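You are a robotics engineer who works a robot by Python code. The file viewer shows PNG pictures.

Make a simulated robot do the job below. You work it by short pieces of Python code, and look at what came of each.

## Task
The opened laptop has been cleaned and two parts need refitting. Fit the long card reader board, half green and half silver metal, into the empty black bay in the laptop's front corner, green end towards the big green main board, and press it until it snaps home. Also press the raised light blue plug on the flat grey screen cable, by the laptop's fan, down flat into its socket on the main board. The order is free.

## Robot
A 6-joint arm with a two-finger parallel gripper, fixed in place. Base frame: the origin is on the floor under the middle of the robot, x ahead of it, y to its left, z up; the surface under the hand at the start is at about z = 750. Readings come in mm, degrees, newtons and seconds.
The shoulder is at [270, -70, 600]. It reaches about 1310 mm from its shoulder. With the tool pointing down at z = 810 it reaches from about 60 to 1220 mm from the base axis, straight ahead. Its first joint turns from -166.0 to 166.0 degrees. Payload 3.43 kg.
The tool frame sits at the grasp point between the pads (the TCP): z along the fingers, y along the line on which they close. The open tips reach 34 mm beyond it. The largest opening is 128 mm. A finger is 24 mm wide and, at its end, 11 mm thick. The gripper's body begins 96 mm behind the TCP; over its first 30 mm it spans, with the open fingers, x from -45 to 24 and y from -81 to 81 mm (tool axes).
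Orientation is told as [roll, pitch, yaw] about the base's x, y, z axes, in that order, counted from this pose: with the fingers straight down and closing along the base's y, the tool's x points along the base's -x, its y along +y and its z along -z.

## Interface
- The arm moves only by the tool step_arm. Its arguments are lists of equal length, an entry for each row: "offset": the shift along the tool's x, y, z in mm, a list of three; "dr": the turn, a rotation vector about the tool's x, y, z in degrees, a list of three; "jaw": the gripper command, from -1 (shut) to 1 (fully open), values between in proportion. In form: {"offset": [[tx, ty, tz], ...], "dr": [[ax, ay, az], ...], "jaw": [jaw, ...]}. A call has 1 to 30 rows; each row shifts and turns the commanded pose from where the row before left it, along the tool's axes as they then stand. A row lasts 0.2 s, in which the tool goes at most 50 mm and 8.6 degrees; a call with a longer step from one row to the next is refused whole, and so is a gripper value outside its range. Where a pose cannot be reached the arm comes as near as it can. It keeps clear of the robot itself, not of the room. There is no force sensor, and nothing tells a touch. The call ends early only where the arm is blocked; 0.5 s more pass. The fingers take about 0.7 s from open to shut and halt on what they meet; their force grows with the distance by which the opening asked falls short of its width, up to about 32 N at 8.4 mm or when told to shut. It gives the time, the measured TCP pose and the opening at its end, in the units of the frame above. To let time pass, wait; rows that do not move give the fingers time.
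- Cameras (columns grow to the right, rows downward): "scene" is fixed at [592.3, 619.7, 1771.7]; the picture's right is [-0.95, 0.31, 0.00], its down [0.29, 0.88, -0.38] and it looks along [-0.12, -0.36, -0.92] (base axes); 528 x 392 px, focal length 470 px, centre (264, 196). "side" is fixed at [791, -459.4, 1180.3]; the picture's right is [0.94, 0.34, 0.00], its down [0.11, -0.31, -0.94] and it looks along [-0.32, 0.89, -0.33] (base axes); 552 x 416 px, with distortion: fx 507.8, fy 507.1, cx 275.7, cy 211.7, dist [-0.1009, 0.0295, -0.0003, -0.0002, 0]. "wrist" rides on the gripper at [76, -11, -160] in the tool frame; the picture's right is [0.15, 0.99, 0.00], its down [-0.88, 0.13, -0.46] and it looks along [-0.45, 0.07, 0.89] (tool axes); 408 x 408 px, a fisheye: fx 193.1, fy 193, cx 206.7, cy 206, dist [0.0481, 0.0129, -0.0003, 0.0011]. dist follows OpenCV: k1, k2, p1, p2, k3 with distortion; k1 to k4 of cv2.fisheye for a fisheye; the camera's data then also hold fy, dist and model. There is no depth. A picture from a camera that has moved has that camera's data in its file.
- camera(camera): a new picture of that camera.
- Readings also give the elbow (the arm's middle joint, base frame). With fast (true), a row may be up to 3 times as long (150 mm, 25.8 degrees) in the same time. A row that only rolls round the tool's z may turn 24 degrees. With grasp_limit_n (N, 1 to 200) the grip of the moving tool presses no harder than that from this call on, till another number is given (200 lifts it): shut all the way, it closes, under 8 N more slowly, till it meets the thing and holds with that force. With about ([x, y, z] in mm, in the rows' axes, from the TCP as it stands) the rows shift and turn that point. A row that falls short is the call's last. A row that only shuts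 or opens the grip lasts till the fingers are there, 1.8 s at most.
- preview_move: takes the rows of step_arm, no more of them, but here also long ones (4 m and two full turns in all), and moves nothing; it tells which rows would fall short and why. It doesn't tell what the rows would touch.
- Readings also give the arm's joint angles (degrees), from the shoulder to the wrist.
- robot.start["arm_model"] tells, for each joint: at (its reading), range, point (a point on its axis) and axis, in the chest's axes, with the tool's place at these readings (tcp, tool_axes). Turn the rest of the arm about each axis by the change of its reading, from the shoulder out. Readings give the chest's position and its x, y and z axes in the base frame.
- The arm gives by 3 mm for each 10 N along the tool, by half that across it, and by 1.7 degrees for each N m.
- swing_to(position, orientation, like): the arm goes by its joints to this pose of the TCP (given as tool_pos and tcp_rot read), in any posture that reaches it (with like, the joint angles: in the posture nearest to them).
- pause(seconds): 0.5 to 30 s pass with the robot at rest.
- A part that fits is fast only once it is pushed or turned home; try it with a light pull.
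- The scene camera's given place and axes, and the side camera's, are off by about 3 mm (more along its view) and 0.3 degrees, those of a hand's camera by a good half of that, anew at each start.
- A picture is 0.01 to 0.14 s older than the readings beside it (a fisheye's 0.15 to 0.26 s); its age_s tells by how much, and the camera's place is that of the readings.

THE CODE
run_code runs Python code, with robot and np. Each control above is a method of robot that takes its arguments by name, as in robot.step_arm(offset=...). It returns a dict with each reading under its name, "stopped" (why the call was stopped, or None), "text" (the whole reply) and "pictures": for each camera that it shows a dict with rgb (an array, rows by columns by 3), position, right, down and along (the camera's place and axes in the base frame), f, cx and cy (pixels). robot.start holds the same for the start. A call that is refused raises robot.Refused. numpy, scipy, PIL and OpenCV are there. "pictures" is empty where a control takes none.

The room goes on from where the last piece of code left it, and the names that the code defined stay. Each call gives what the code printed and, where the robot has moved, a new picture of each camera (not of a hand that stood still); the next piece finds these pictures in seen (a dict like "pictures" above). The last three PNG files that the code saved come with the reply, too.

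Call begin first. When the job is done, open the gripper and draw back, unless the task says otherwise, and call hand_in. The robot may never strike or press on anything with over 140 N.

Request:
begin()

```text
The code runs in /workdir/runs/start0.
clock: 0.0
tool_pos: [670.3, 42.5, 1036.4]
tcp_rot: [0.0, 0.1, 0.0]
gripper_width: 128.2
joint angles: [-15.8, -10.6, 0.0, 91.7, 0.0, 98.8, 15.8]
elbow: [210.5, -85.8, 1168.6]
chest position: [270.0, -0.1, 599.0]
chest axes: [[1.0, 0.0004, -0.0013], [-0.0004, 1.0, 0.0005], [0.0013, -0.0005, 1.0]]
at 0 s; pictures: scene, wrist, side
```

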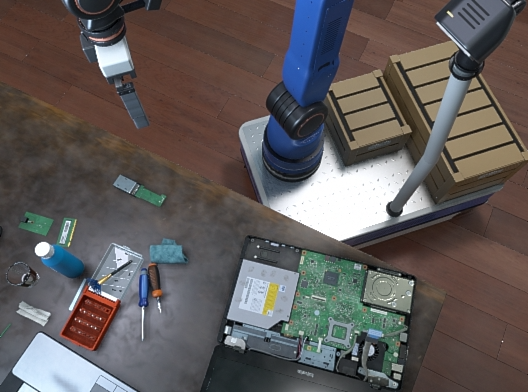

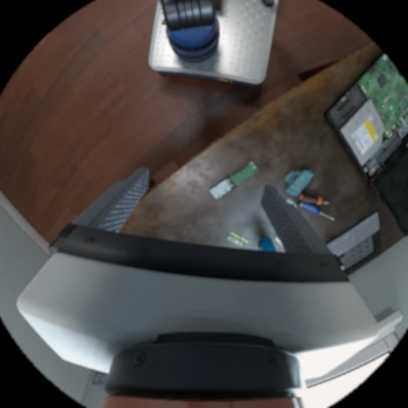

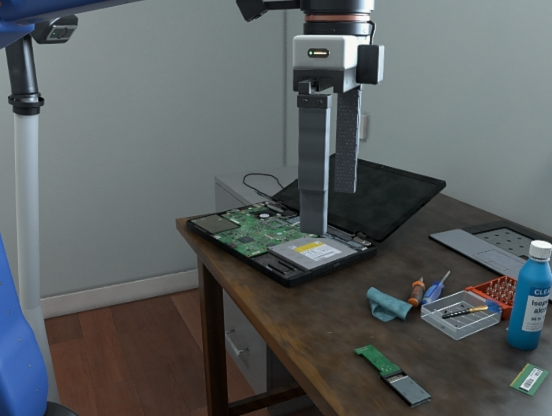

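```python
import cv2, json
from PIL import Image
print({k:v for k,v in robot.start.items() if k not in('pictures',)})
P=robot.start['pictures']
for n,p in P.items():
    print(n,{k:v for k,v in p.items() if k!='rgb'})
def crop(p,box,s,name):
    im=Image.fromarray(p['rgb'] if isinstance(p,dict) else p).crop(box)
    im=im.resize((im.width*s,im.height*s),Image.BICUBIC); im.save(name)
crop(P['scene'],(200,220,440,392),5,'a.png')
crop(P['scene'],(90,150,210,230),8,'b.png')
crop(P['side'],(170,170,460,416),4,'c.png')
```

```text
{'stopped': None, 'text': 'clock: 0.0\ntool_pos: [670.3, 42.5, 1036.4]\ntcp_rot: [0.0, 0.1, 0.0]\ngripper_width: 128.2\njoint angles: [-15.8, -10.6, 0.0, 91.7, 0.0, 98.8, 15.8]\nelbow: [210.5, -85.8, 1168.6]\nchest position: [270.0, -0.1, 599.0]\nchest axes: [[1.0, 0.0004, -0.0013], [-0.0004, 1.0, 0.0005], [0.0013, -0.0005, 1.0]]', 'clock': 0.0, 'tool_pos': [670.3, 42.5, 1036.4], 'tcp_rot': [0.0, 0.1, 0.0], 'gripper_width': 128.2, 'joint angles': [-15.8, -10.6, 0.0, 91.7, 0.0, 98.8, 15.8], 'elbow': [210.5, -85.8, 1168.6], 'chest position': [270.0, -0.1, 599.0], 'chest axes': [[1.0, 0.0004, -0.0013], [-0.0004, 1.0, 0.0005], [0.0013, -0.0005, 1.0]], 'arm_model': {'at': [-15.82, -10.58, 0.0, 91.73, -0.02, 98.76, 15.77], 'range': [[-164.0, 164.0], [-84.0, 118.0], [0.0, 0.0], [2.0, 147.0], [-164.0, 164.0], [-115.0, 115.0], [-172.0, 172.0]], 'point': [[-0.6, -69.8, -163.4], [-0.8, -69.7, 1.6], [-31.3, -78.2, 170.4], [-60.2, -86.0, 572.4], [81.4, -45.8, 641.0], [396.6, 43.5, 692.3], [396.8, 43.5, 622.3]], 'axis': [[0.0013, -0.0005, -1.0], [-0.2726, 0.9621, -0.0009], [0.0, 0.0, 0.0], [-0.2726, 0.9621, -0.0009], [0.9505, 0.2694, 0.1548], [-0.2725, 0.9622, -0.0012], [0.0028, -0.0004, -1.0]], 'slides': [False, False, False, False, False, False, False], 'tcp':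 [397.3, 43.4, 441.3], 'tool_axes': [[-1.0, -0.0008, -0.0028], [-0.0008, 1.0, -0.0004], [0.0028, -0.0004, -1.0]]}}
scene {'position': array([ 592.3,  619.7, 1771.7]), 'right': array([-0.9498,  0.3128,  0.    ]), 'down': array([ 0.2891,  0.8778, -0.3819]), 'along': array([-0.1195, -0.3628, -0.9242]), 'f': 469.5, 'cx': 264.0, 'cy': 196.0, 'age_s': 0.093}
wrist {'position': array([ 594.6,   30.1, 1197.1]), 'right': array([-1.464e-01,  9.893e-01,  2.000e-04]), 'down': array([0.8798, 0.1301, 0.4572]), 'along': array([ 0.4522,  0.0671, -0.8894]), 'f': 193.1, 'cx': 206.7, 'cy': 206.0, 'fy': 193.0, 'dist': array([ 0.0481,  0.0129, -0.0003,  0.0011]), 'model': 'fisheye', 'age_s': 0.18}
side {'position': array([ 791. , -459.4, 1180.3]), 'right': array([0.9413, 0.3375, 0.    ]), 'down': array([ 0.1126, -0.314 , -0.9427]), 'along': array([-0.3182,  0.8874, -0.3335]), 'f': 507.8, 'cx': 275.7, 'cy': 211.7, 'fy': 507.1, 'dist': array([-0.1009,  0.0295, -0.0003, -0.0002,  0.    ]), 'model': 'radial', 'age_s': 0.092}
at 0 s; pictures: a.png, b.png, c.png
```

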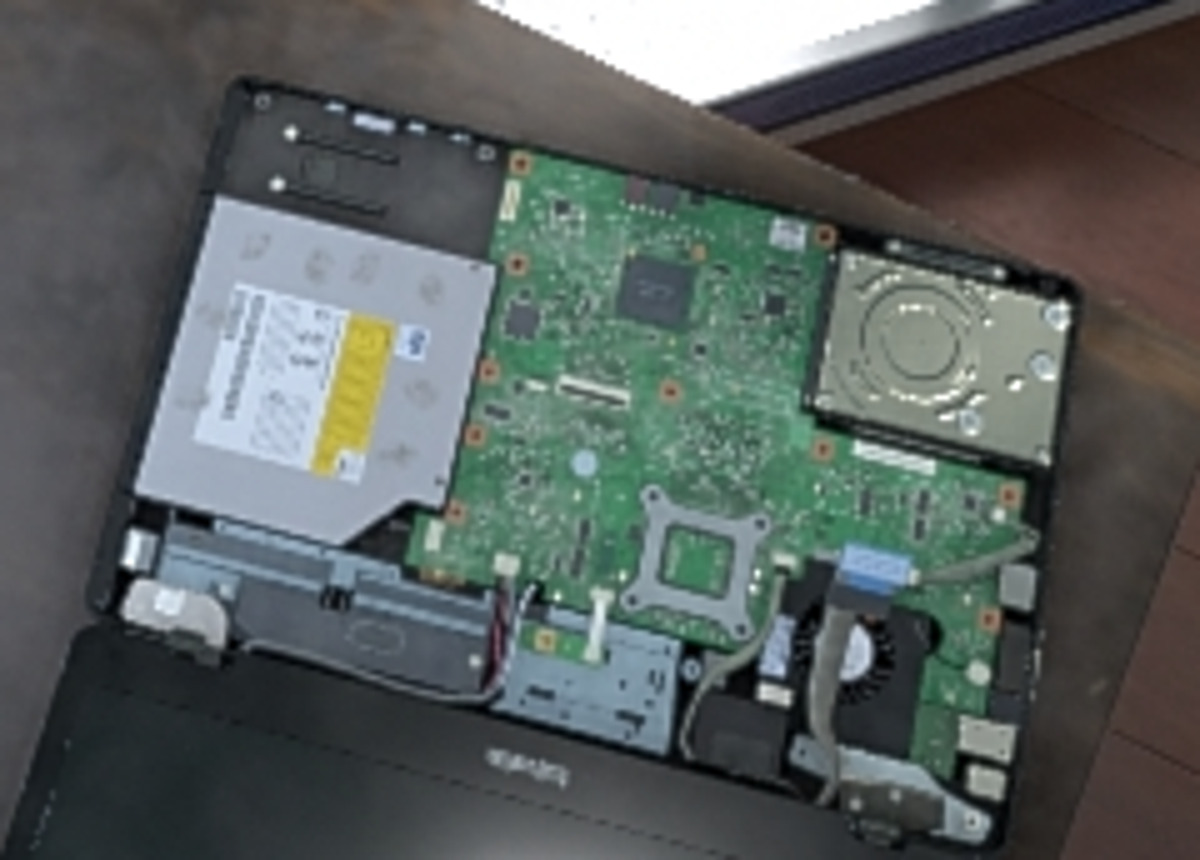

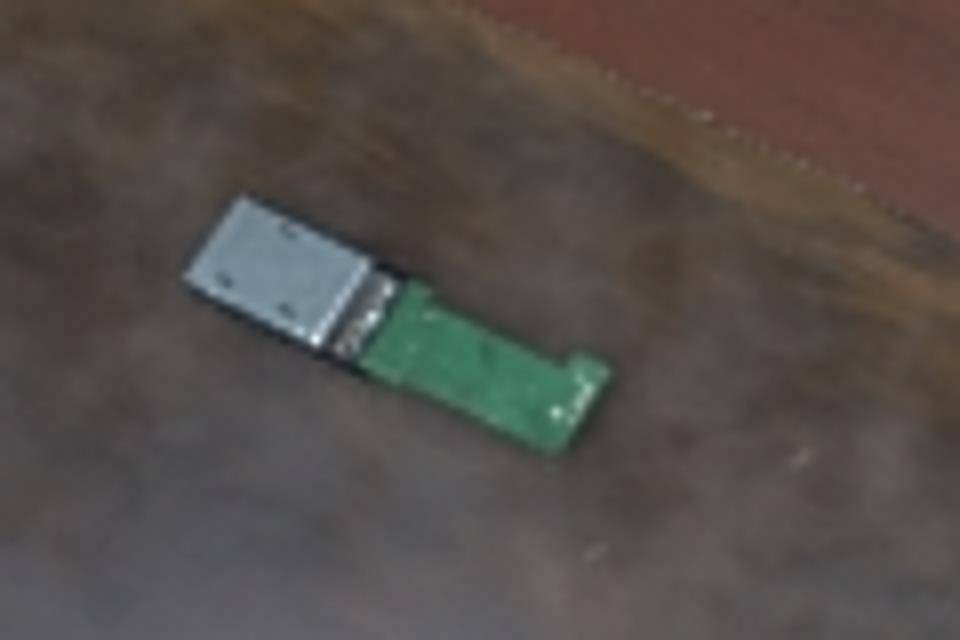

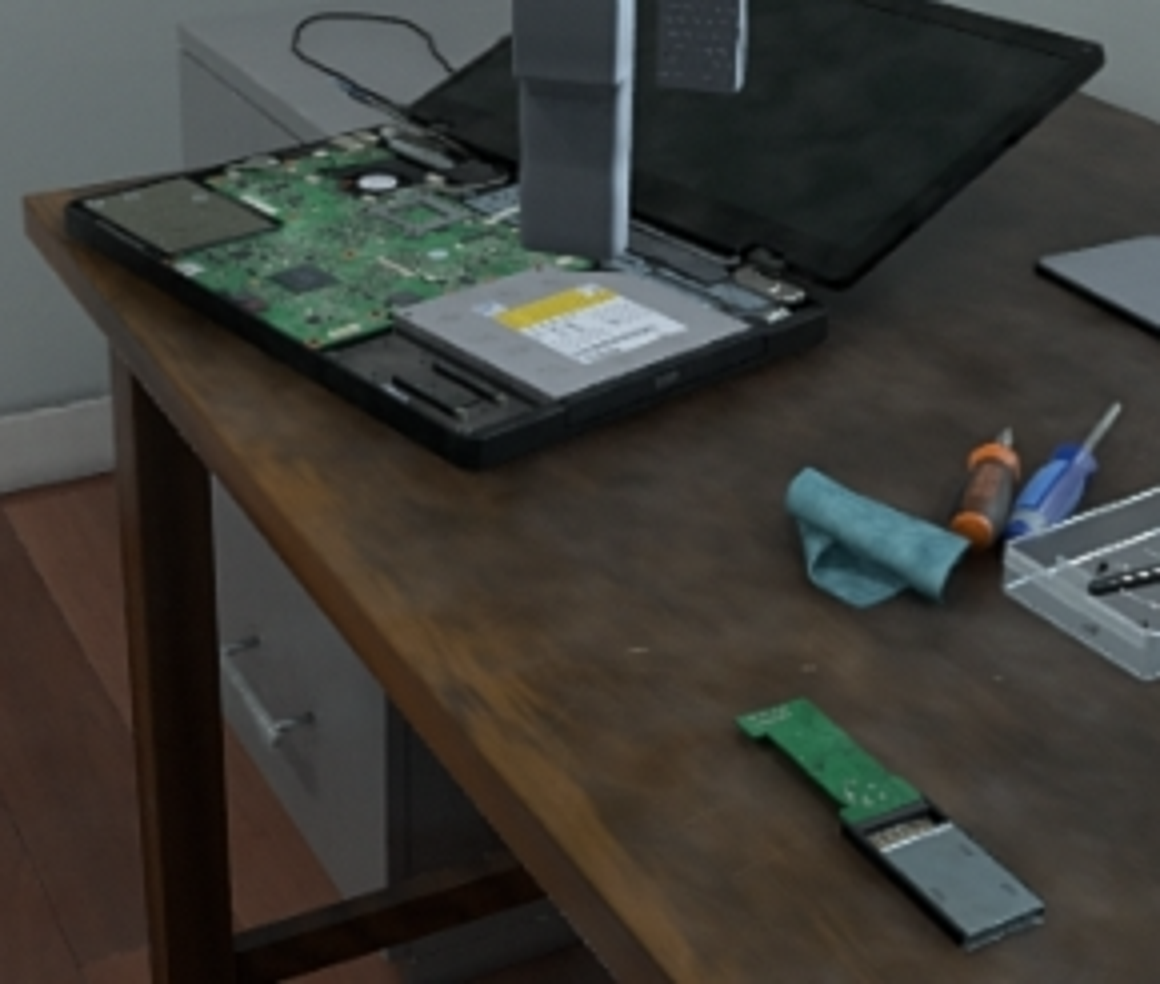

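```python
from scipy.spatial.transform import Rotation as Rot
from scipy.optimize import least_squares
R0=np.diag([-1.,1,-1])
def Rof(rpy): return Rot.from_euler('xyz',rpy,degrees=True).as_matrix()@R0
def rpyof(R): return Rot.from_matrix(R@R0.T).as_euler('xyz',degrees=True)
def camR(p): return np.array([p['right'],p['down'],p['along']],float)
def proj(p,X):
    X=np.atleast_2d(np.array(X,float)); c=(X-p['position'])@camR(p).T
    m=p.get('model'); fx=p['f']; fy=p.get('fy',fx)
    if m=='fisheye':
        r=np.hypot(c[:,0],c[:,1]); th=np.arctan2(r,c[:,2]); k=p['dist']
        td=th*(1+k[0]*th**2+k[1]*th**4+k[2]*th**6+k[3]*th**8)
        x=c[:,0]/np.maximum(r,1e-9)*td; y=c[:,1]/np.maximum(r,1e-9)*td
    else:
        x=c[:,0]/c[:,2]; y=c[:,1]/c[:,2]
        if m=='radial':
            k1,k2,p1,p2,k3=p['dist']; r2=x*x+y*y; g=1+k1*r2+k2*r2**2+k3*r2**3
            x,y=x*g+2*p1*x*y+p2*(r2+2*x*x), y*g+p1*(r2+2*y*y)+2*p2*x*y
    return np.stack([fx*x+p['cx'],fy*y+p['cy']],1)
def ray(p,uv):
    fx=p['f']; fy=p.get('fy',fx); m=p.get('model')
    x=(uv[0]-p['cx'])/fx; y=(uv[1]-p['cy'])/fy
    if m=='fisheye':
        td=np.hypot(x,y); k=p['dist']; th=td
        for i in range(30): th=td/(1+k[0]*th**2+k[1]*th**4+k[2]*th**6+k[3]*th**8)
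        d=np.array([x/td*np.sin(th),y/td*np.sin(th),np.cos(th)])
    elif m=='radial':
        u=cv2.undistortPoints(np.array([[[x,y]]],float),np.eye(3),np.array(p['dist']))[0,0]; d=np.array([u[0],u[1],1])
    else: d=np.array([x,y,1])
    d=camR(p).T@d; return d/np.linalg.norm(d)
def onz(p,uv,z):
    d=ray(p,uv); return p['position']+d*(z-p['position'][2])/d[2]
def tri(obs):
    A=np.zeros((3,3));b=np.zeros(3)
    for p,uv in obs:
        d=ray(p,uv); M=np.eye(3)-np.outer(d,d); A+=M; b+=M@p['position']
    X=np.linalg.solve(A,b)
    return X,[np.round(proj(p,X)[0]-uv,1) for p,uv in obs]
np.set_printoptions(precision=2,suppress=True)
def sa(x,y): return (200+x/5-.5,220+y/5-.5)
def sb(x,y): return (90+x/8-.5,150+y/8-.5)
def sc(x,y): return (170+x/4-.5,170+y/4-.5)
S=P['scene'];D=P['side']
for n,a,b in [('silver corner A',sb(245,197),sc(965,940)),('silver B',sb(184,277),sc(1043,908)),('green tab',sb(612,370),sc(738,720)),('green B',sb(560,455),sc(805,698)),
  ('peg1',sa(290,132),sc(461,412)),('peg2',sa(277,184),sc(499,397)),('dvd corner',sa(217,197),sc(556,398)),('dvd c2',sa(496,266),sc(396,312)),('fan',sa(850,652),sc(378,182))]:
    print(n,*tri([(S,a),(D,b)]))
print(onz(S,sa(875,568),775))
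```

```text
silver corner A [774.71  59.8  755.32] [array([-2.1,  0.7]), array([-4.3, -0.2])]
silver B [796.64  80.5  756.76] [array([-2. ,  0.6]), array([-4. , -0.1])]
green tab [684.54 149.97 756.83] [array([-2.3,  1.1]), array([-4.2, -0.4])]
green B [705.   171.07 756.91] [array([-2.3,  1. ]), array([-4. , -0.3])]
peg1 [518.32 335.54 765.4 ] [array([-1.9,  1.2]), array([-2.7, -0.5])]
peg2 [530.56 356.12 765.45] [array([-1.7,  1.1]), array([-2.4, -0.4])]
dvd corner [558.02 354.69 770.04] [array([-1.9,  1.2]), array([-2.7, -0.4])]
dvd c2 [453.36 422.31 770.69] [array([-2.2,  1.5]), array([-2.8, -0.6])]
fan [369.24 616.7  764.43] [array([-2.2,  1.6]), array([-2.3, -0.6])]
[343.42 588.09 775.  ]
at 0 s; pictures: none, as the robot has not moved
```

```python
class St: pass
st=St(); st.p=np.array(robot.start['tool_pos'],float); st.R=Rof(robot.start['tcp_rot']); st.jaw=1.0
st.last=robot.start
def rows_to(p,R,v=30,w=6,p0=None,R0_=None):
    p0=st.p if p0 is None else p0; Rs=st.R if R0_ is None else R0_
    p=np.array(p,float); rv=Rot.from_matrix(Rs.T@R).as_rotvec()
    n=int(max(1,np.ceil(np.linalg.norm(p-p0)/v),np.ceil(np.degrees(np.linalg.norm(rv))/w)))
    off=[];dr=[];Rc=Rs.copy()
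    for i in range(n):
        off.append((Rc.T@((p-p0)/n)).tolist()); dr.append(np.degrees(rv/n).tolist())
        Rc=Rc@Rot.from_rotvec(rv/n).as_matrix()
    return off,dr
def rep(r):
    st.last=r
    print('t',r['clock'],'pos',r['tool_pos'],'rot',r['tcp_rot'],'w',r['gripper_width'],'| meas-cmd',np.array(r['tool_pos'])-st.p,'stop',r['stopped'])
def goto(p=None,rpy=None,jaw=None,v=30,w=6,hold=1,R=None,quiet=False,**kw):
    p=st.p if p is None else np.array(p,float)
    R=R if R is not None else (st.R if rpy is None else Rof(rpy))
    if jaw is not None: st.jaw=jaw
    off,dr=rows_to(p,R,v,w)
    off+= [[0,0,0]]*hold; dr+=[[0,0,0]]*hold
    for i in range(0,len(off),30):
        r=robot.step_arm(offset=off[i:i+30],dr=dr[i:i+30],jaw=[st.jaw]*len(off[i:i+30]),**kw)
        if r['stopped']:
            print('STOPPED',r['text']); st.p=np.array(r['tool_pos'],float); st.R=Rof(r['tcp_rot']); st.last=r; return r
    st.p=p.copy(); st.R=R.copy(); st.last=r
    if not quiet: rep(r)
    return r
def jw(mm): return mm/64.-1
shots={}
def snap(name,cam='wrist'):
    r=robot.camera(camera=cam); p=r['pictures'][cam]; p['tool_pos']=np.array(r['tool_pos']); p['tcp_rot']=np.array(r['tcp_rot']); p['w']=r['gripper_width']; shots[name]=p; return p
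def ortho(p,c,ang,z,L=160,W=80,s=6,interp=cv2.INTER_CUBIC):
    # rectified view on plane z; image right = direction ang, image up = +90deg
    e1=np.array([np.cos(np.radians(ang)),np.sin(np.radians(ang)),0]); e2=np.array([-e1[1],e1[0],0])
    u=(np.arange(int(L*s))+.5)/s-L/2; v=W/2-(np.arange(int(W*s))+.5)/s
    U,V=np.meshgrid(u,v); X=np.array([c[0],c[1],z])+U[...,None]*e1+V[...,None]*e2
    uv=proj(p,X.reshape(-1,3)).reshape(U.shape+(2,)).astype(np.float32)
    return cv2.remap(p['rgb'],uv[...,0],uv[...,1],interp)
def grid(im,L,W,s,step=10,gam=1.0):
    im=(255*(np.clip(im,0,255)/255.)**gam).astype(np.uint8).copy()
    for u in np.arange(-(L//2//step)*step,L/2,step):
        x=int((u+L/2)*s); cv2.line(im,(x,0),(x,8),(255,255,0),1); cv2.putText(im,str(int(u)),(x-10,20),0,0.4,(255,255,0),1)
        for v in np.arange(-(W//2//step)*step,W/2,step): cv2.circle(im,(x,int((W/2-v)*s)),1,(255,0,0),-1)
    for v in np.arange(-(W//2//step)*step,W/2,step):
        y=int((W/2-v)*s); cv2.line(im,(0,y),(8,y),(255,255,0),1); cv2.putText(im,str(int(v)),(10,y+4),0,0.4,(255,255,0),1)
    return im
def save(im,n): Image.fromarray(im).save(n)
r=goto([760,95,850],[0,0,-45])
print(r['text'])
p=snap('b1')
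crop(p,(104,80,304,280),5,'a.png')
save(grid(ortho(p,(740,115),135,755,160,80,7),160,80,7),'b.png')
```

```text
t 2.9 pos [759.2, 96.2, 852.1] rot [0.1, -0.2, -45.0] w 128.2 | meas-cmd [-0.8  1.2  2.1] stop None
clock: 2.9
tool_pos: [759.2, 96.2, 852.1]
tcp_rot: [0.1, -0.2, -45.0]
gripper_width: 128.2
joint angles: [-18.9, -1.5, 0.0, 104.8, -0.2, 76.6, 63.8]
elbow: [299.8, -61.8, 1174.6]
joints allow a turn about the tool's z of: [100.0, -230.0]
chest position: [270.1, -0.1, 599.0]
chest axes: [[1.0, 0.0, -0.0015], [0.0, 1.0, 0.0003], [0.0015, -0.0003, 1.0]]
Traceback (most recent call last):
  File "code3", line 52, in <module>
    p=snap('b1')
  File "code3", line 33, in snap
    r=robot.camera(camera=cam); p=r['pictures'][cam]; p['tool_pos']=np.array(r['tool_pos']); p['tcp_rot']=np.array(r['tcp_rot']); p['w']=r['gripper_width']; shots[name]=p; return p
                                                                             ~^^^^^^^^^^^^
KeyError: 'tool_pos'
at 3 s; pictures: scene, wrist, side
```

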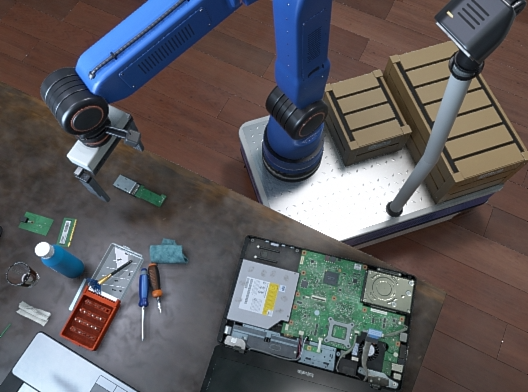

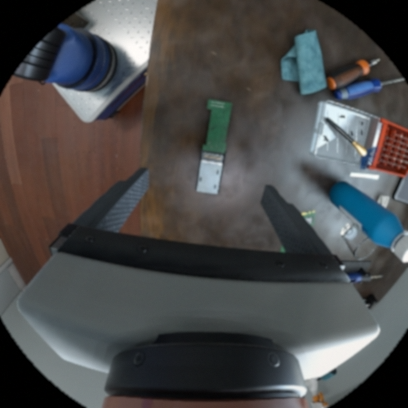

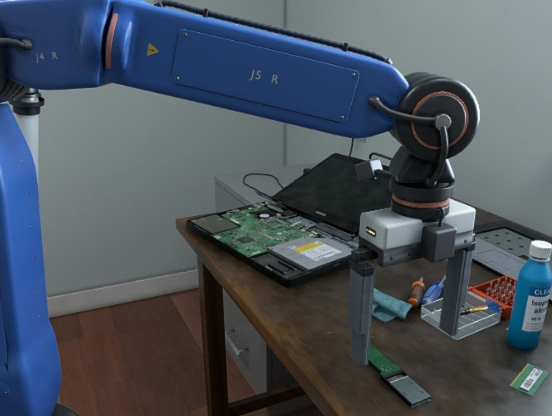

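```python
r=robot.camera(camera='wrist'); print({k:v for k,v in r.items() if k!='pictures'})
def snap(name,cam='wrist',n=1):
    ims=[]
    for i in range(n):
        r=robot.camera(camera=cam); p=r['pictures'][cam]; ims.append(p['rgb'].astype(float))
    p=dict(p); p['rgb']=np.clip(np.mean(ims,0)+.5,0,255).astype(np.uint8); p['fl']=np.mean(ims,0).astype(np.float32)
    p['tool_pos']=np.array(st.last['tool_pos']); p['tcp_rot']=np.array(st.last['tcp_rot']); p['w']=st.last['gripper_width']; p['cmd']=st.p.copy(); shots[name]=p
    if n>1: print('frame diff',np.abs(ims[0]-ims[1]).mean())
    return p
p=snap('b1',n=3)
print(p['position'],camR(p))
crop(p,(134,80,294,240),6,'a.png')
save(grid(ortho(p,(740,115),135,755,160,80,7),160,80,7),'b.png')
```

```text
{'stopped': None, 'text': 'taken', 'taken': ''}
frame diff 1.3739567313853647
[ 697.4  141.6 1012.2] [[ 0.59  0.81 -0.  ]
 [ 0.72 -0.53  0.46]
 [ 0.37 -0.27 -0.89]]
at 3 s; pictures: a.png, b.png
```

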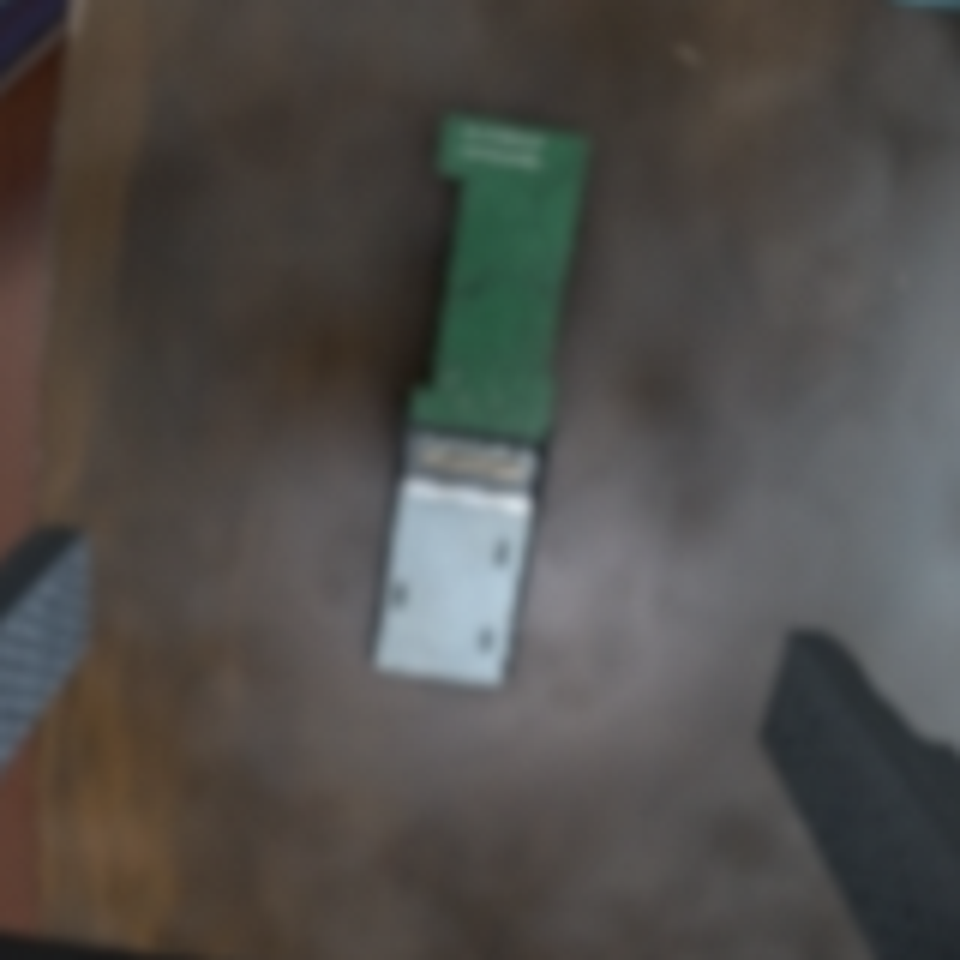

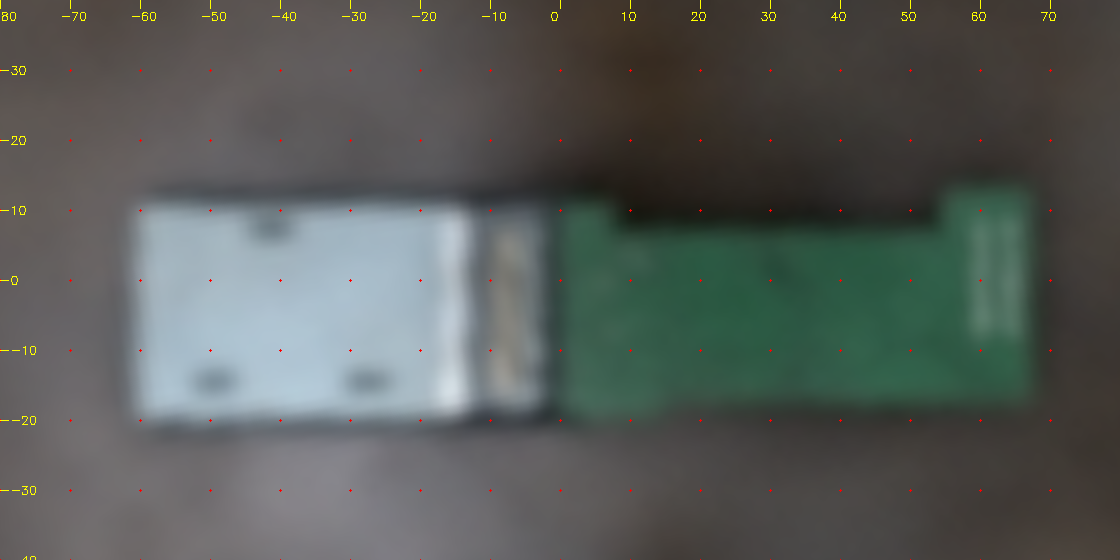

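```python
goto([770,80,805],[0,0,-45]); snap('b2',n=3)
goto([730,120,805],[0,0,-45]); snap('b3',n=3)
goto([730,110,830],[0,0,-45])
goto([730,110,830],[0,0,45],w=8); goto([735,105,815]); snap('b4',n=3)
goto([730,110,830])
goto([710,140,830],[0,0,135],w=8); goto([710,140,805]); snap('b5',n=3)
ims=[grid(ortho(shots[k],(740,115),135,755,160,60,6),160,60,6) for k in ['b2','b3','b4','b5']]
save(np.vstack(ims),'a.png')
crop(shots['b4'],(110,110,310,250),5,'b.png')
crop(shots['b5'],(130,80,290,260),5,'c.png')
```

```text
t 3.8 pos [769.6, 80.0, 807.4] rot [0.1, -0.2, -45.0] w 128.2 | meas-cmd [-0.4  0.   2.4] stop None
frame diff 4.023614715494041
t 4.7 pos [728.7, 121.2, 807.9] rot [0.0, -0.3, -45.0] w 128.2 | meas-cmd [-1.3  1.2  2.9] stop None
frame diff 1.9688240900935539
t 5.4 pos [728.8, 110.4, 831.1] rot [0.0, -0.3, -44.9] w 128.2 | meas-cmd [-1.2  0.4  1.1] stop None
t 8.3 pos [729.6, 110.1, 833.3] rot [-0.1, -0.2, 45.2] w 128.2 | meas-cmd [-0.4  0.1  3.3] stop None
t 9.0 pos [733.7, 106.5, 817.4] rot [-0.2, -0.2, 45.1] w 128.2 | meas-cmd [-1.3  1.5  2.4] stop None
frame diff 0.9840486031013713
t 9.7 pos [728.9, 109.2, 832.7] rot [-0.3, -0.2, 45.0] w 128.2 | meas-cmd [-1.1 -0.8  2.7] stop None
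t 12.5 pos [709.1, 140.7, 832.0] rot [0.0, 0.2, 135.2] w 128.2 | meas-cmd [-0.9  0.7  2. ] stop None
t 13.0 pos [709.9, 141.4, 807.7] rot [-0.1, 0.0, 135.1] w 128.2 | meas-cmd [-0.1  1.4  2.7] stop None
frame diff 0.7940876105344098
at 13 s; pictures: scene, wrist, side, a.png, b.png, c.png
```

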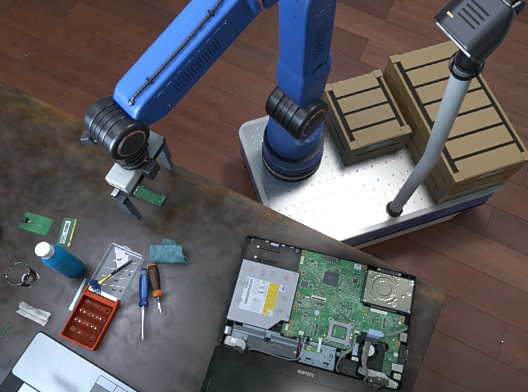

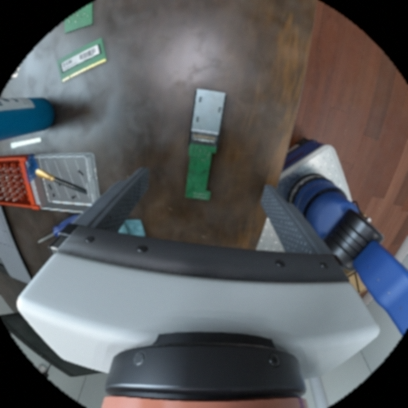

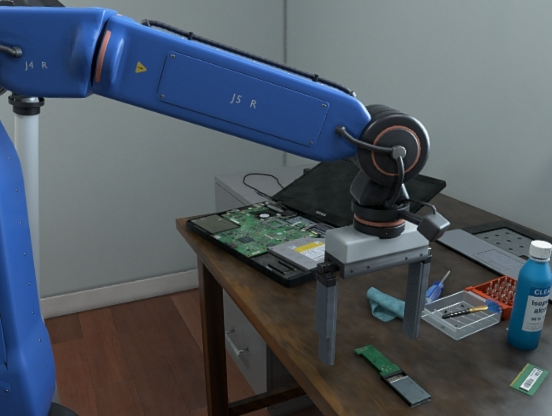

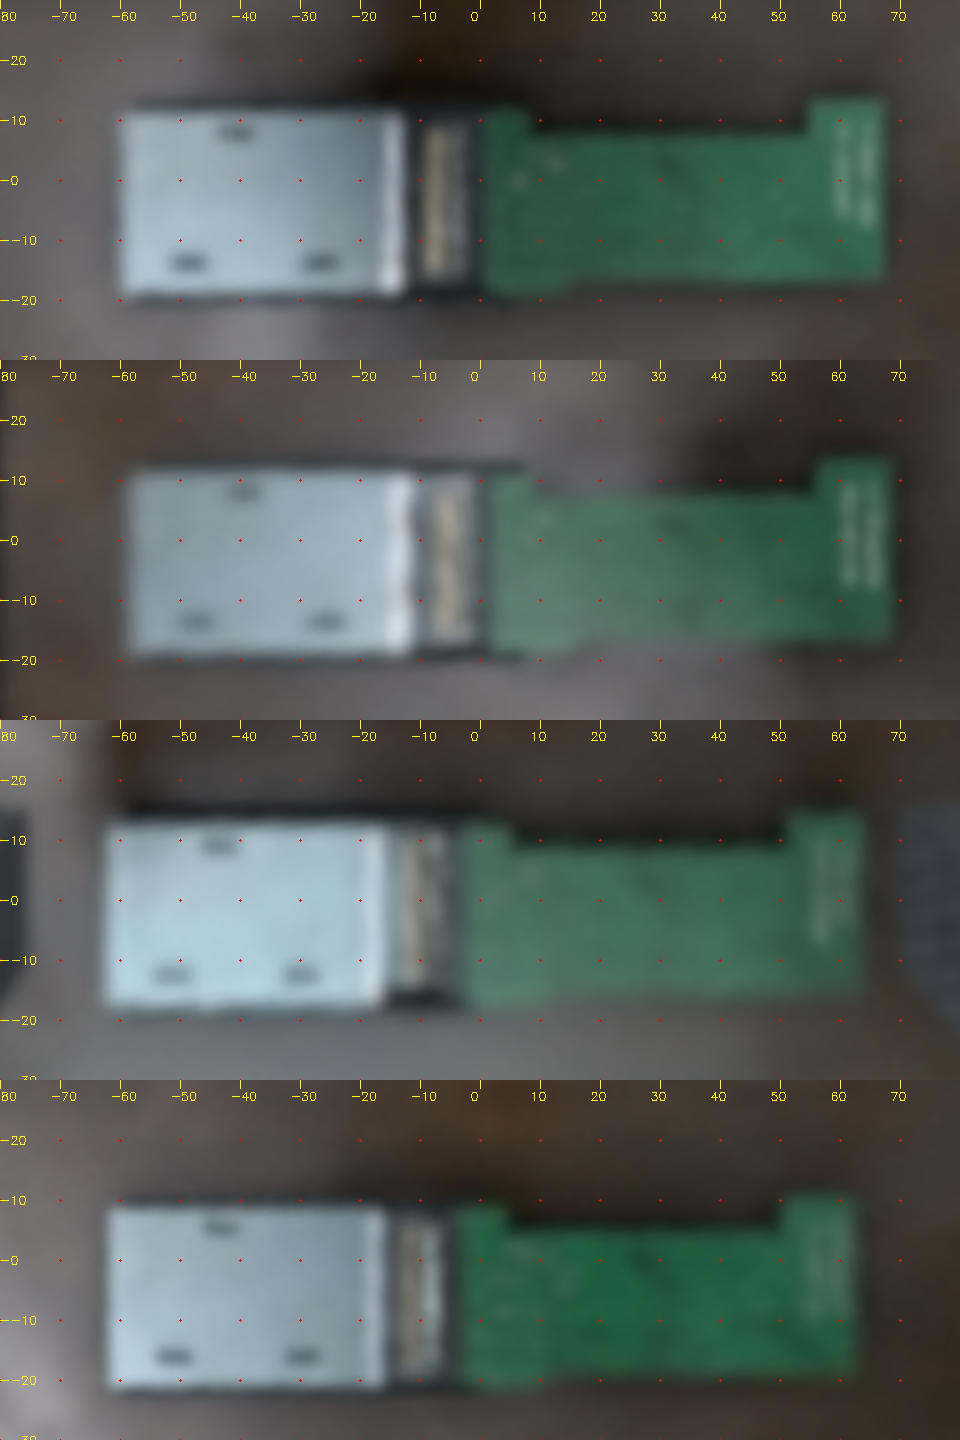

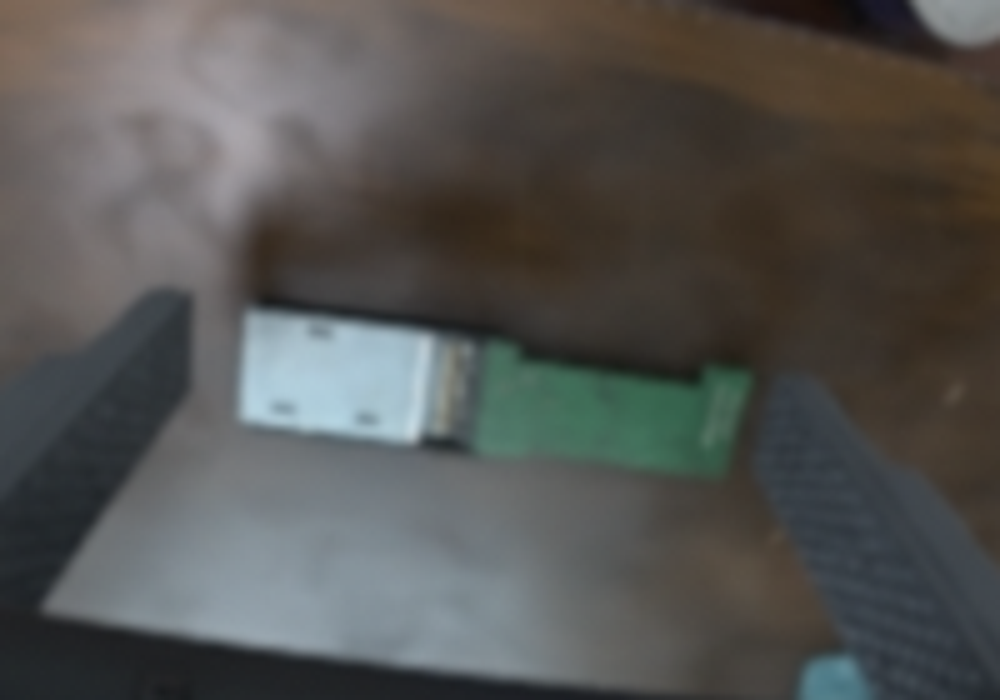

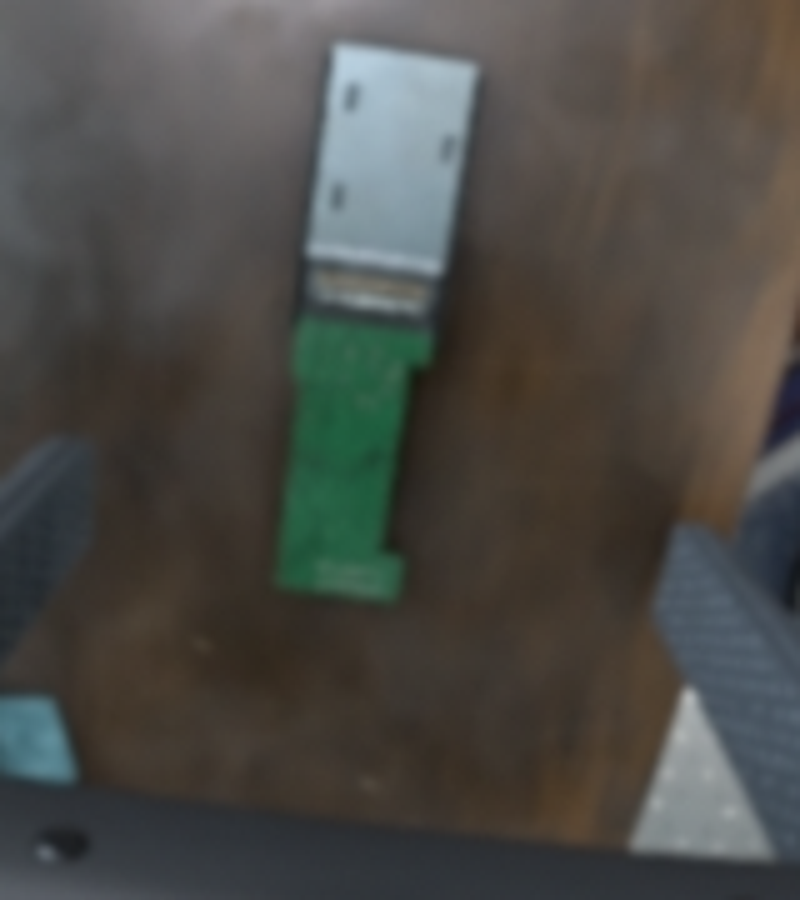

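```python
goto([710,140,880])
goto([480,380,880],[0,0,147])
goto([480,380,825],hold=3); snap('y1',n=3)
goto([445,402,822],hold=3); snap('y2',n=3)
ims=[grid(ortho(shots[k],(492,368),147,762,160,80,7),160,80,7,gam=0.6) for k in ['y1','y2']]
save(np.vstack(ims),'a.png')
def cropg(p,box,s,name,gam=0.6):
    im=Image.fromarray((255*(p['fl']/255)**gam).astype(np.uint8)).crop(box)
    im=im.resize((im.width*s,im.height*s),Image.LANCZOS); im.save(name)
cropg(shots['y1'],(130,90,290,250),6,'b.png')
cropg(shots['y2'],(130,60,290,220),6,'c.png')
```

```text
t 14.2 pos [708.6, 140.1, 882.9] rot [-0.2, 0.1, 135.1] w 128.2 | meas-cmd [-1.4  0.1  2.9] stop None
t 17.3 pos [477.9, 380.0, 882.7] rot [0.0, 0.3, 147.1] w 128.2 | meas-cmd [-2.1  0.   2.7] stop None
t 18.4 pos [480.2, 381.1, 829.5] rot [-0.1, 0.3, 147.0] w 128.2 | meas-cmd [0.2 1.1 4.5] stop None
frame diff 0.9669798474945533
t 19.5 pos [443.9, 402.3, 825.8] rot [-0.1, 0.3, 147.0] w 128.2 | meas-cmd [-1.1  0.3  3.8] stop None
frame diff 9.891886534025375
at 20 s; pictures: scene, wrist, side, a.png, b.png, c.png
```

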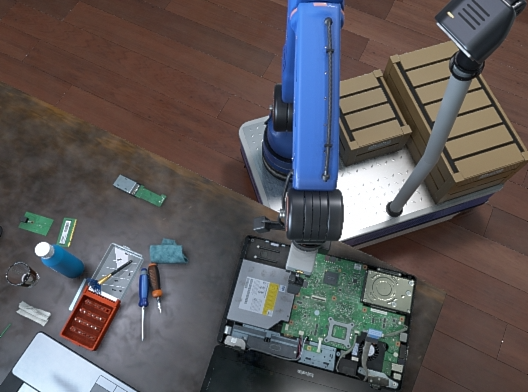

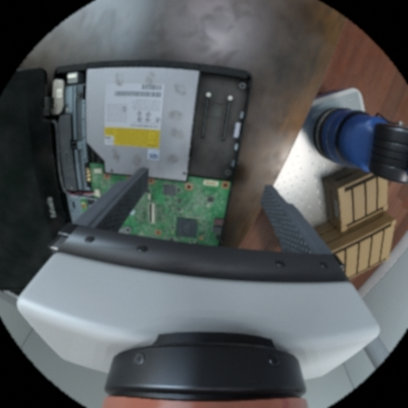

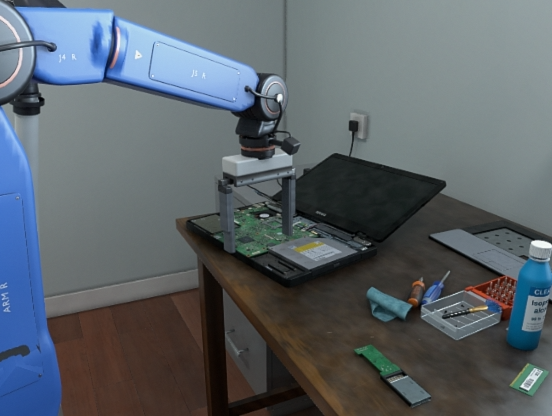

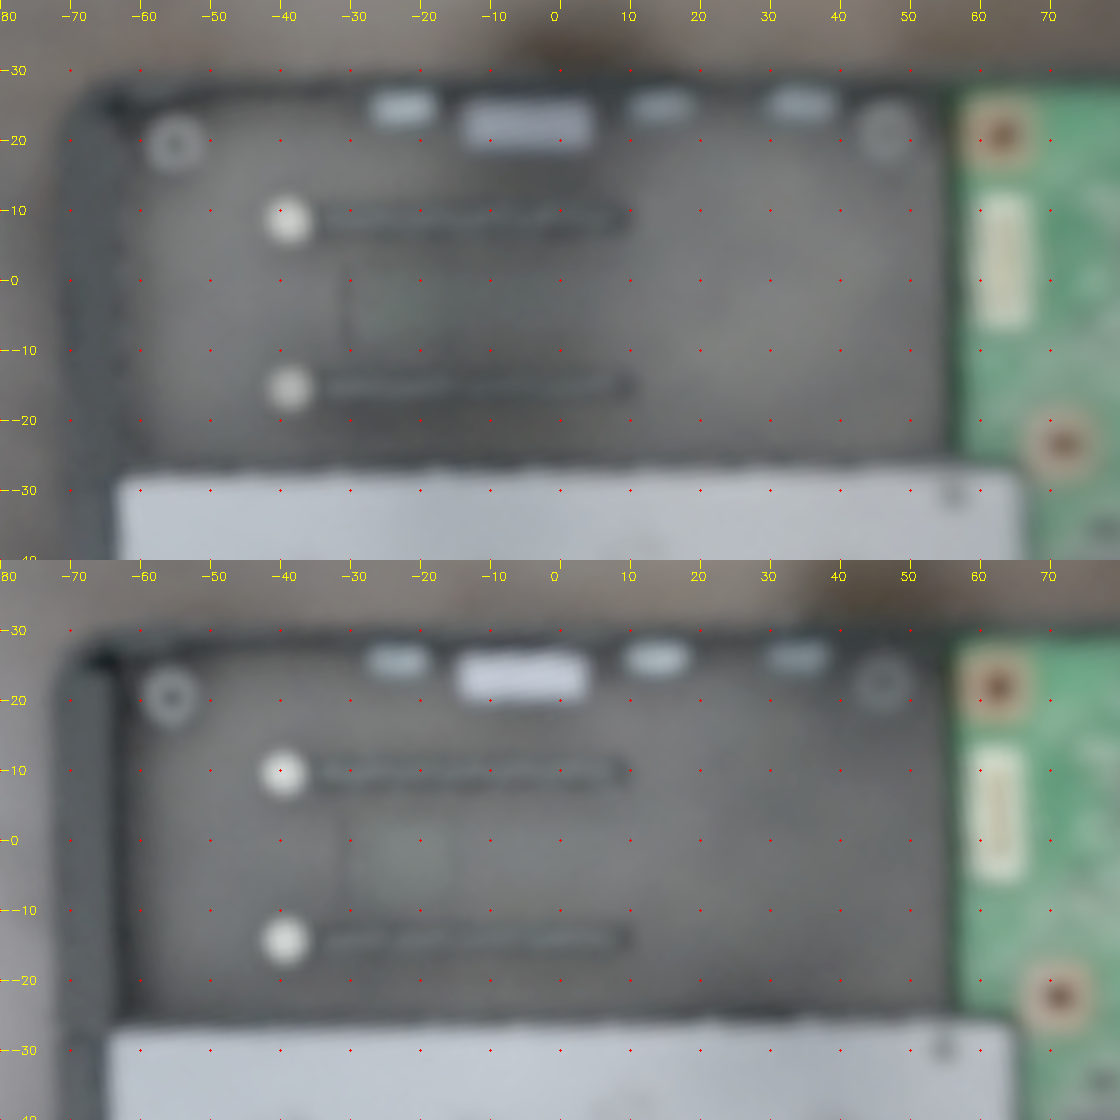

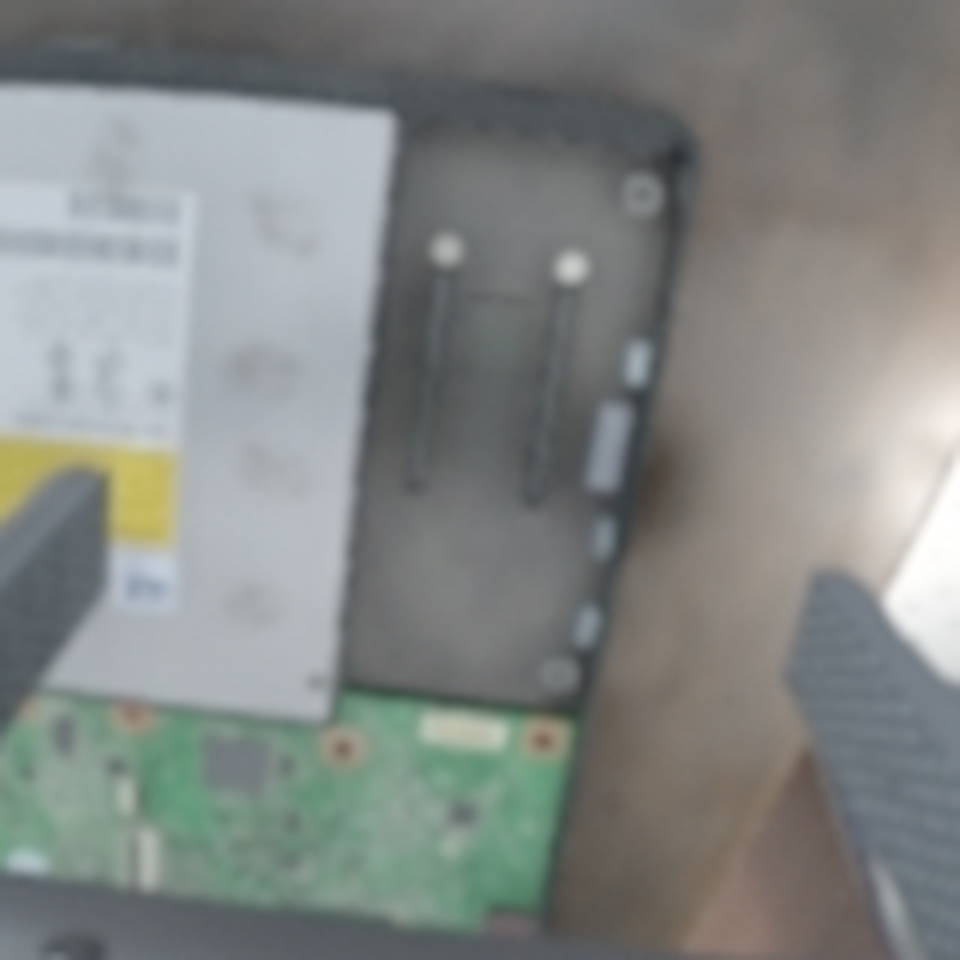

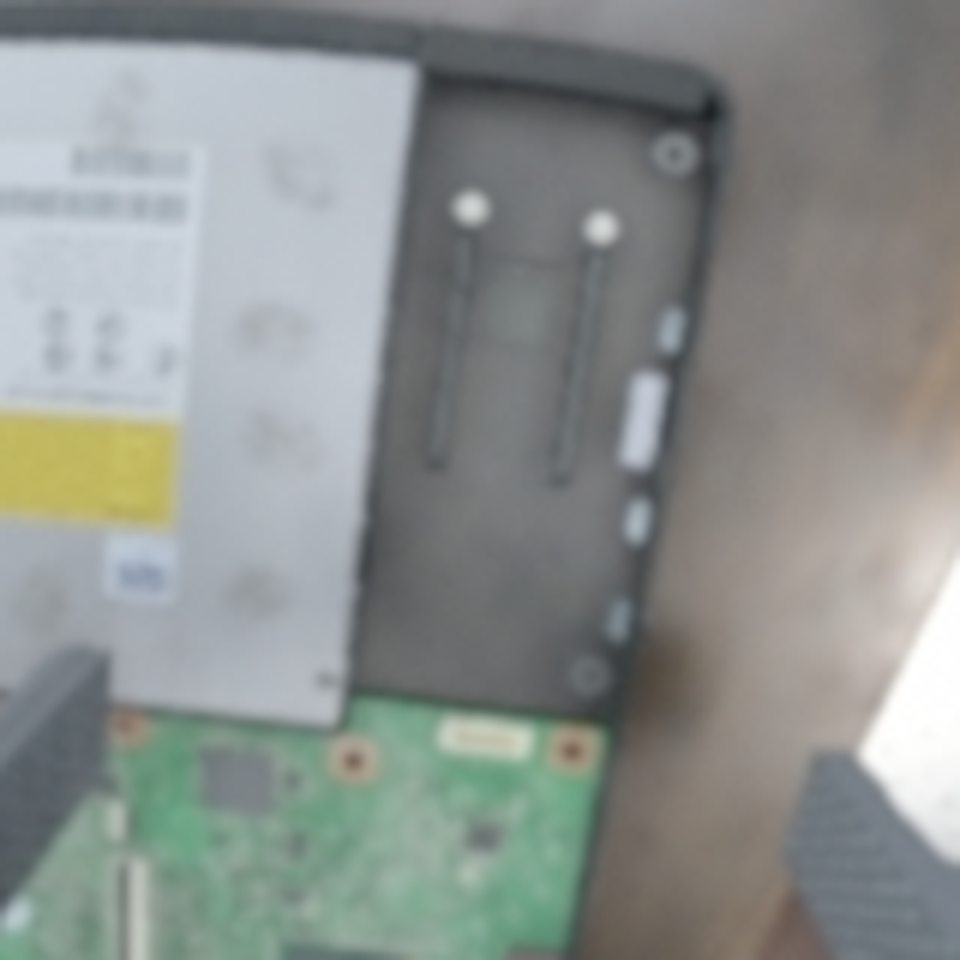

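```python
LA=147.7; LC=np.array([492,368.,0]); E1=np.array([np.cos(np.radians(LA)),np.sin(np.radians(LA)),0]); E2=np.array([-E1[1],E1[0],0]); EZ=np.array([0,0,1.])
def L2W(u,v,z): return LC+u*E1+v*E2+z*EZ
def W2L(X): X=np.array(X,float)-LC; return np.stack([X@E1,X@E2,X@EZ],-1)
CAM=np.array([76,-11,-160.])
def campose(c,yaw,a):
    R=Rof([0,-a,yaw]); p=np.array(c)-R@CAM
    low=min((p+R@np.array([x,y,34]))[2] for x in(-12,12) for y in (-70,70))
    return p,R,low
def preview(p,R,p0=None,R_=None):
    off,dr=rows_to(p,R,v=100,w=20,p0=p0,R0_=R_)
    r=robot.preview_move(offset=off,dr=dr,jaw=[st.jaw]*len(off)); print(r['text'])
goto([460,390,880])
for c,yaw,a in [(L2W(-105,-3,872),LA,50),(L2W(-10,-3,872),LA,50),(L2W(0,65,872),LA-90,50)]:
    p,R,low=campose(c,yaw,a); print(p,W2L(p),low); preview(p,R)
```

```text
t 20.7 pos [457.7, 391.0, 882.3] rot [-0.1, 0.3, 147.0] w 128.2 | meas-cmd [-2.3  1.   2.3] stop None
[431.58 396.73 827.37] [ 66.42   8.   827.37] 796.326048080426
every row is in reach
[351.28 447.49 827.37] [161.42   8.   827.37] 796.326048080426
every row is in reach
[539.57 463.83 827.37] [  11.   -106.42  827.37] 796.326048080426
every row is in reach
at 21 s; pictures: scene, wrist, side
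```

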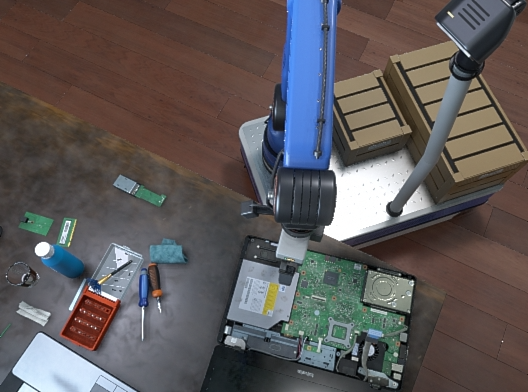

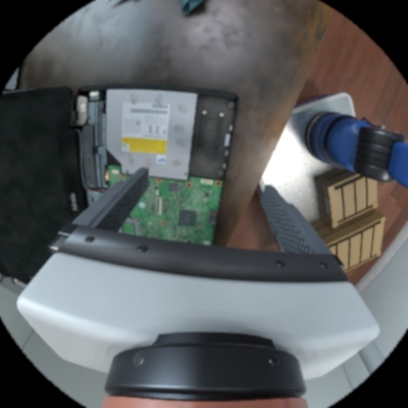

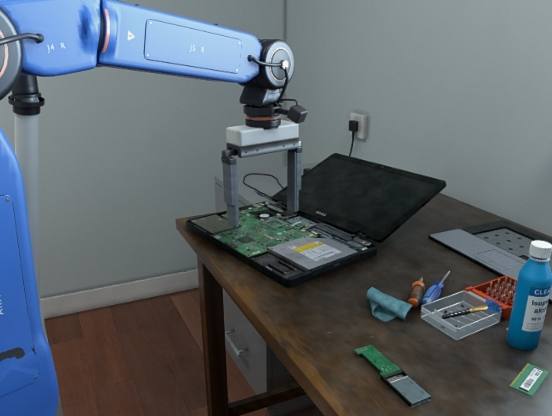

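```python
snap('y0',n=3)
p,R,low=campose(L2W(-105,-3,872),LA,50)
goto(p+[0,0,50],R=R); goto(p,v=20,hold=3); snap('y3',n=4)
cropg(shots['y3'],(110,0,330,180),5,'a.png')
p,R,low=campose(L2W(-10,-3,872),LA,50)
goto(p,v=20,hold=3); snap('y4',n=4)
cropg(shots['y4'],(110,0,330,180),5,'b.png')
```

```text
frame diff 1.1435685793925414
t 23.5 pos [430.2, 396.3, 878.6] rot [0.2, -50.0, 147.3] w 128.2 | meas-cmd [-1.38 -0.43  1.23] stop None
t 24.8 pos [431.7, 395.5, 829.0] rot [0.2, -50.0, 147.3] w 128.2 | meas-cmd [ 0.12 -1.23  1.63] stop None
frame diff 0.8134691785210816
t 26.5 pos [349.9, 446.5, 828.6] rot [0.2, -50.0, 147.3] w 128.2 | meas-cmd [-1.38 -0.99  1.23] stop None
frame diff 5.051086120722799
at 27 s; pictures: scene, wrist, side, a.png, b.png
```

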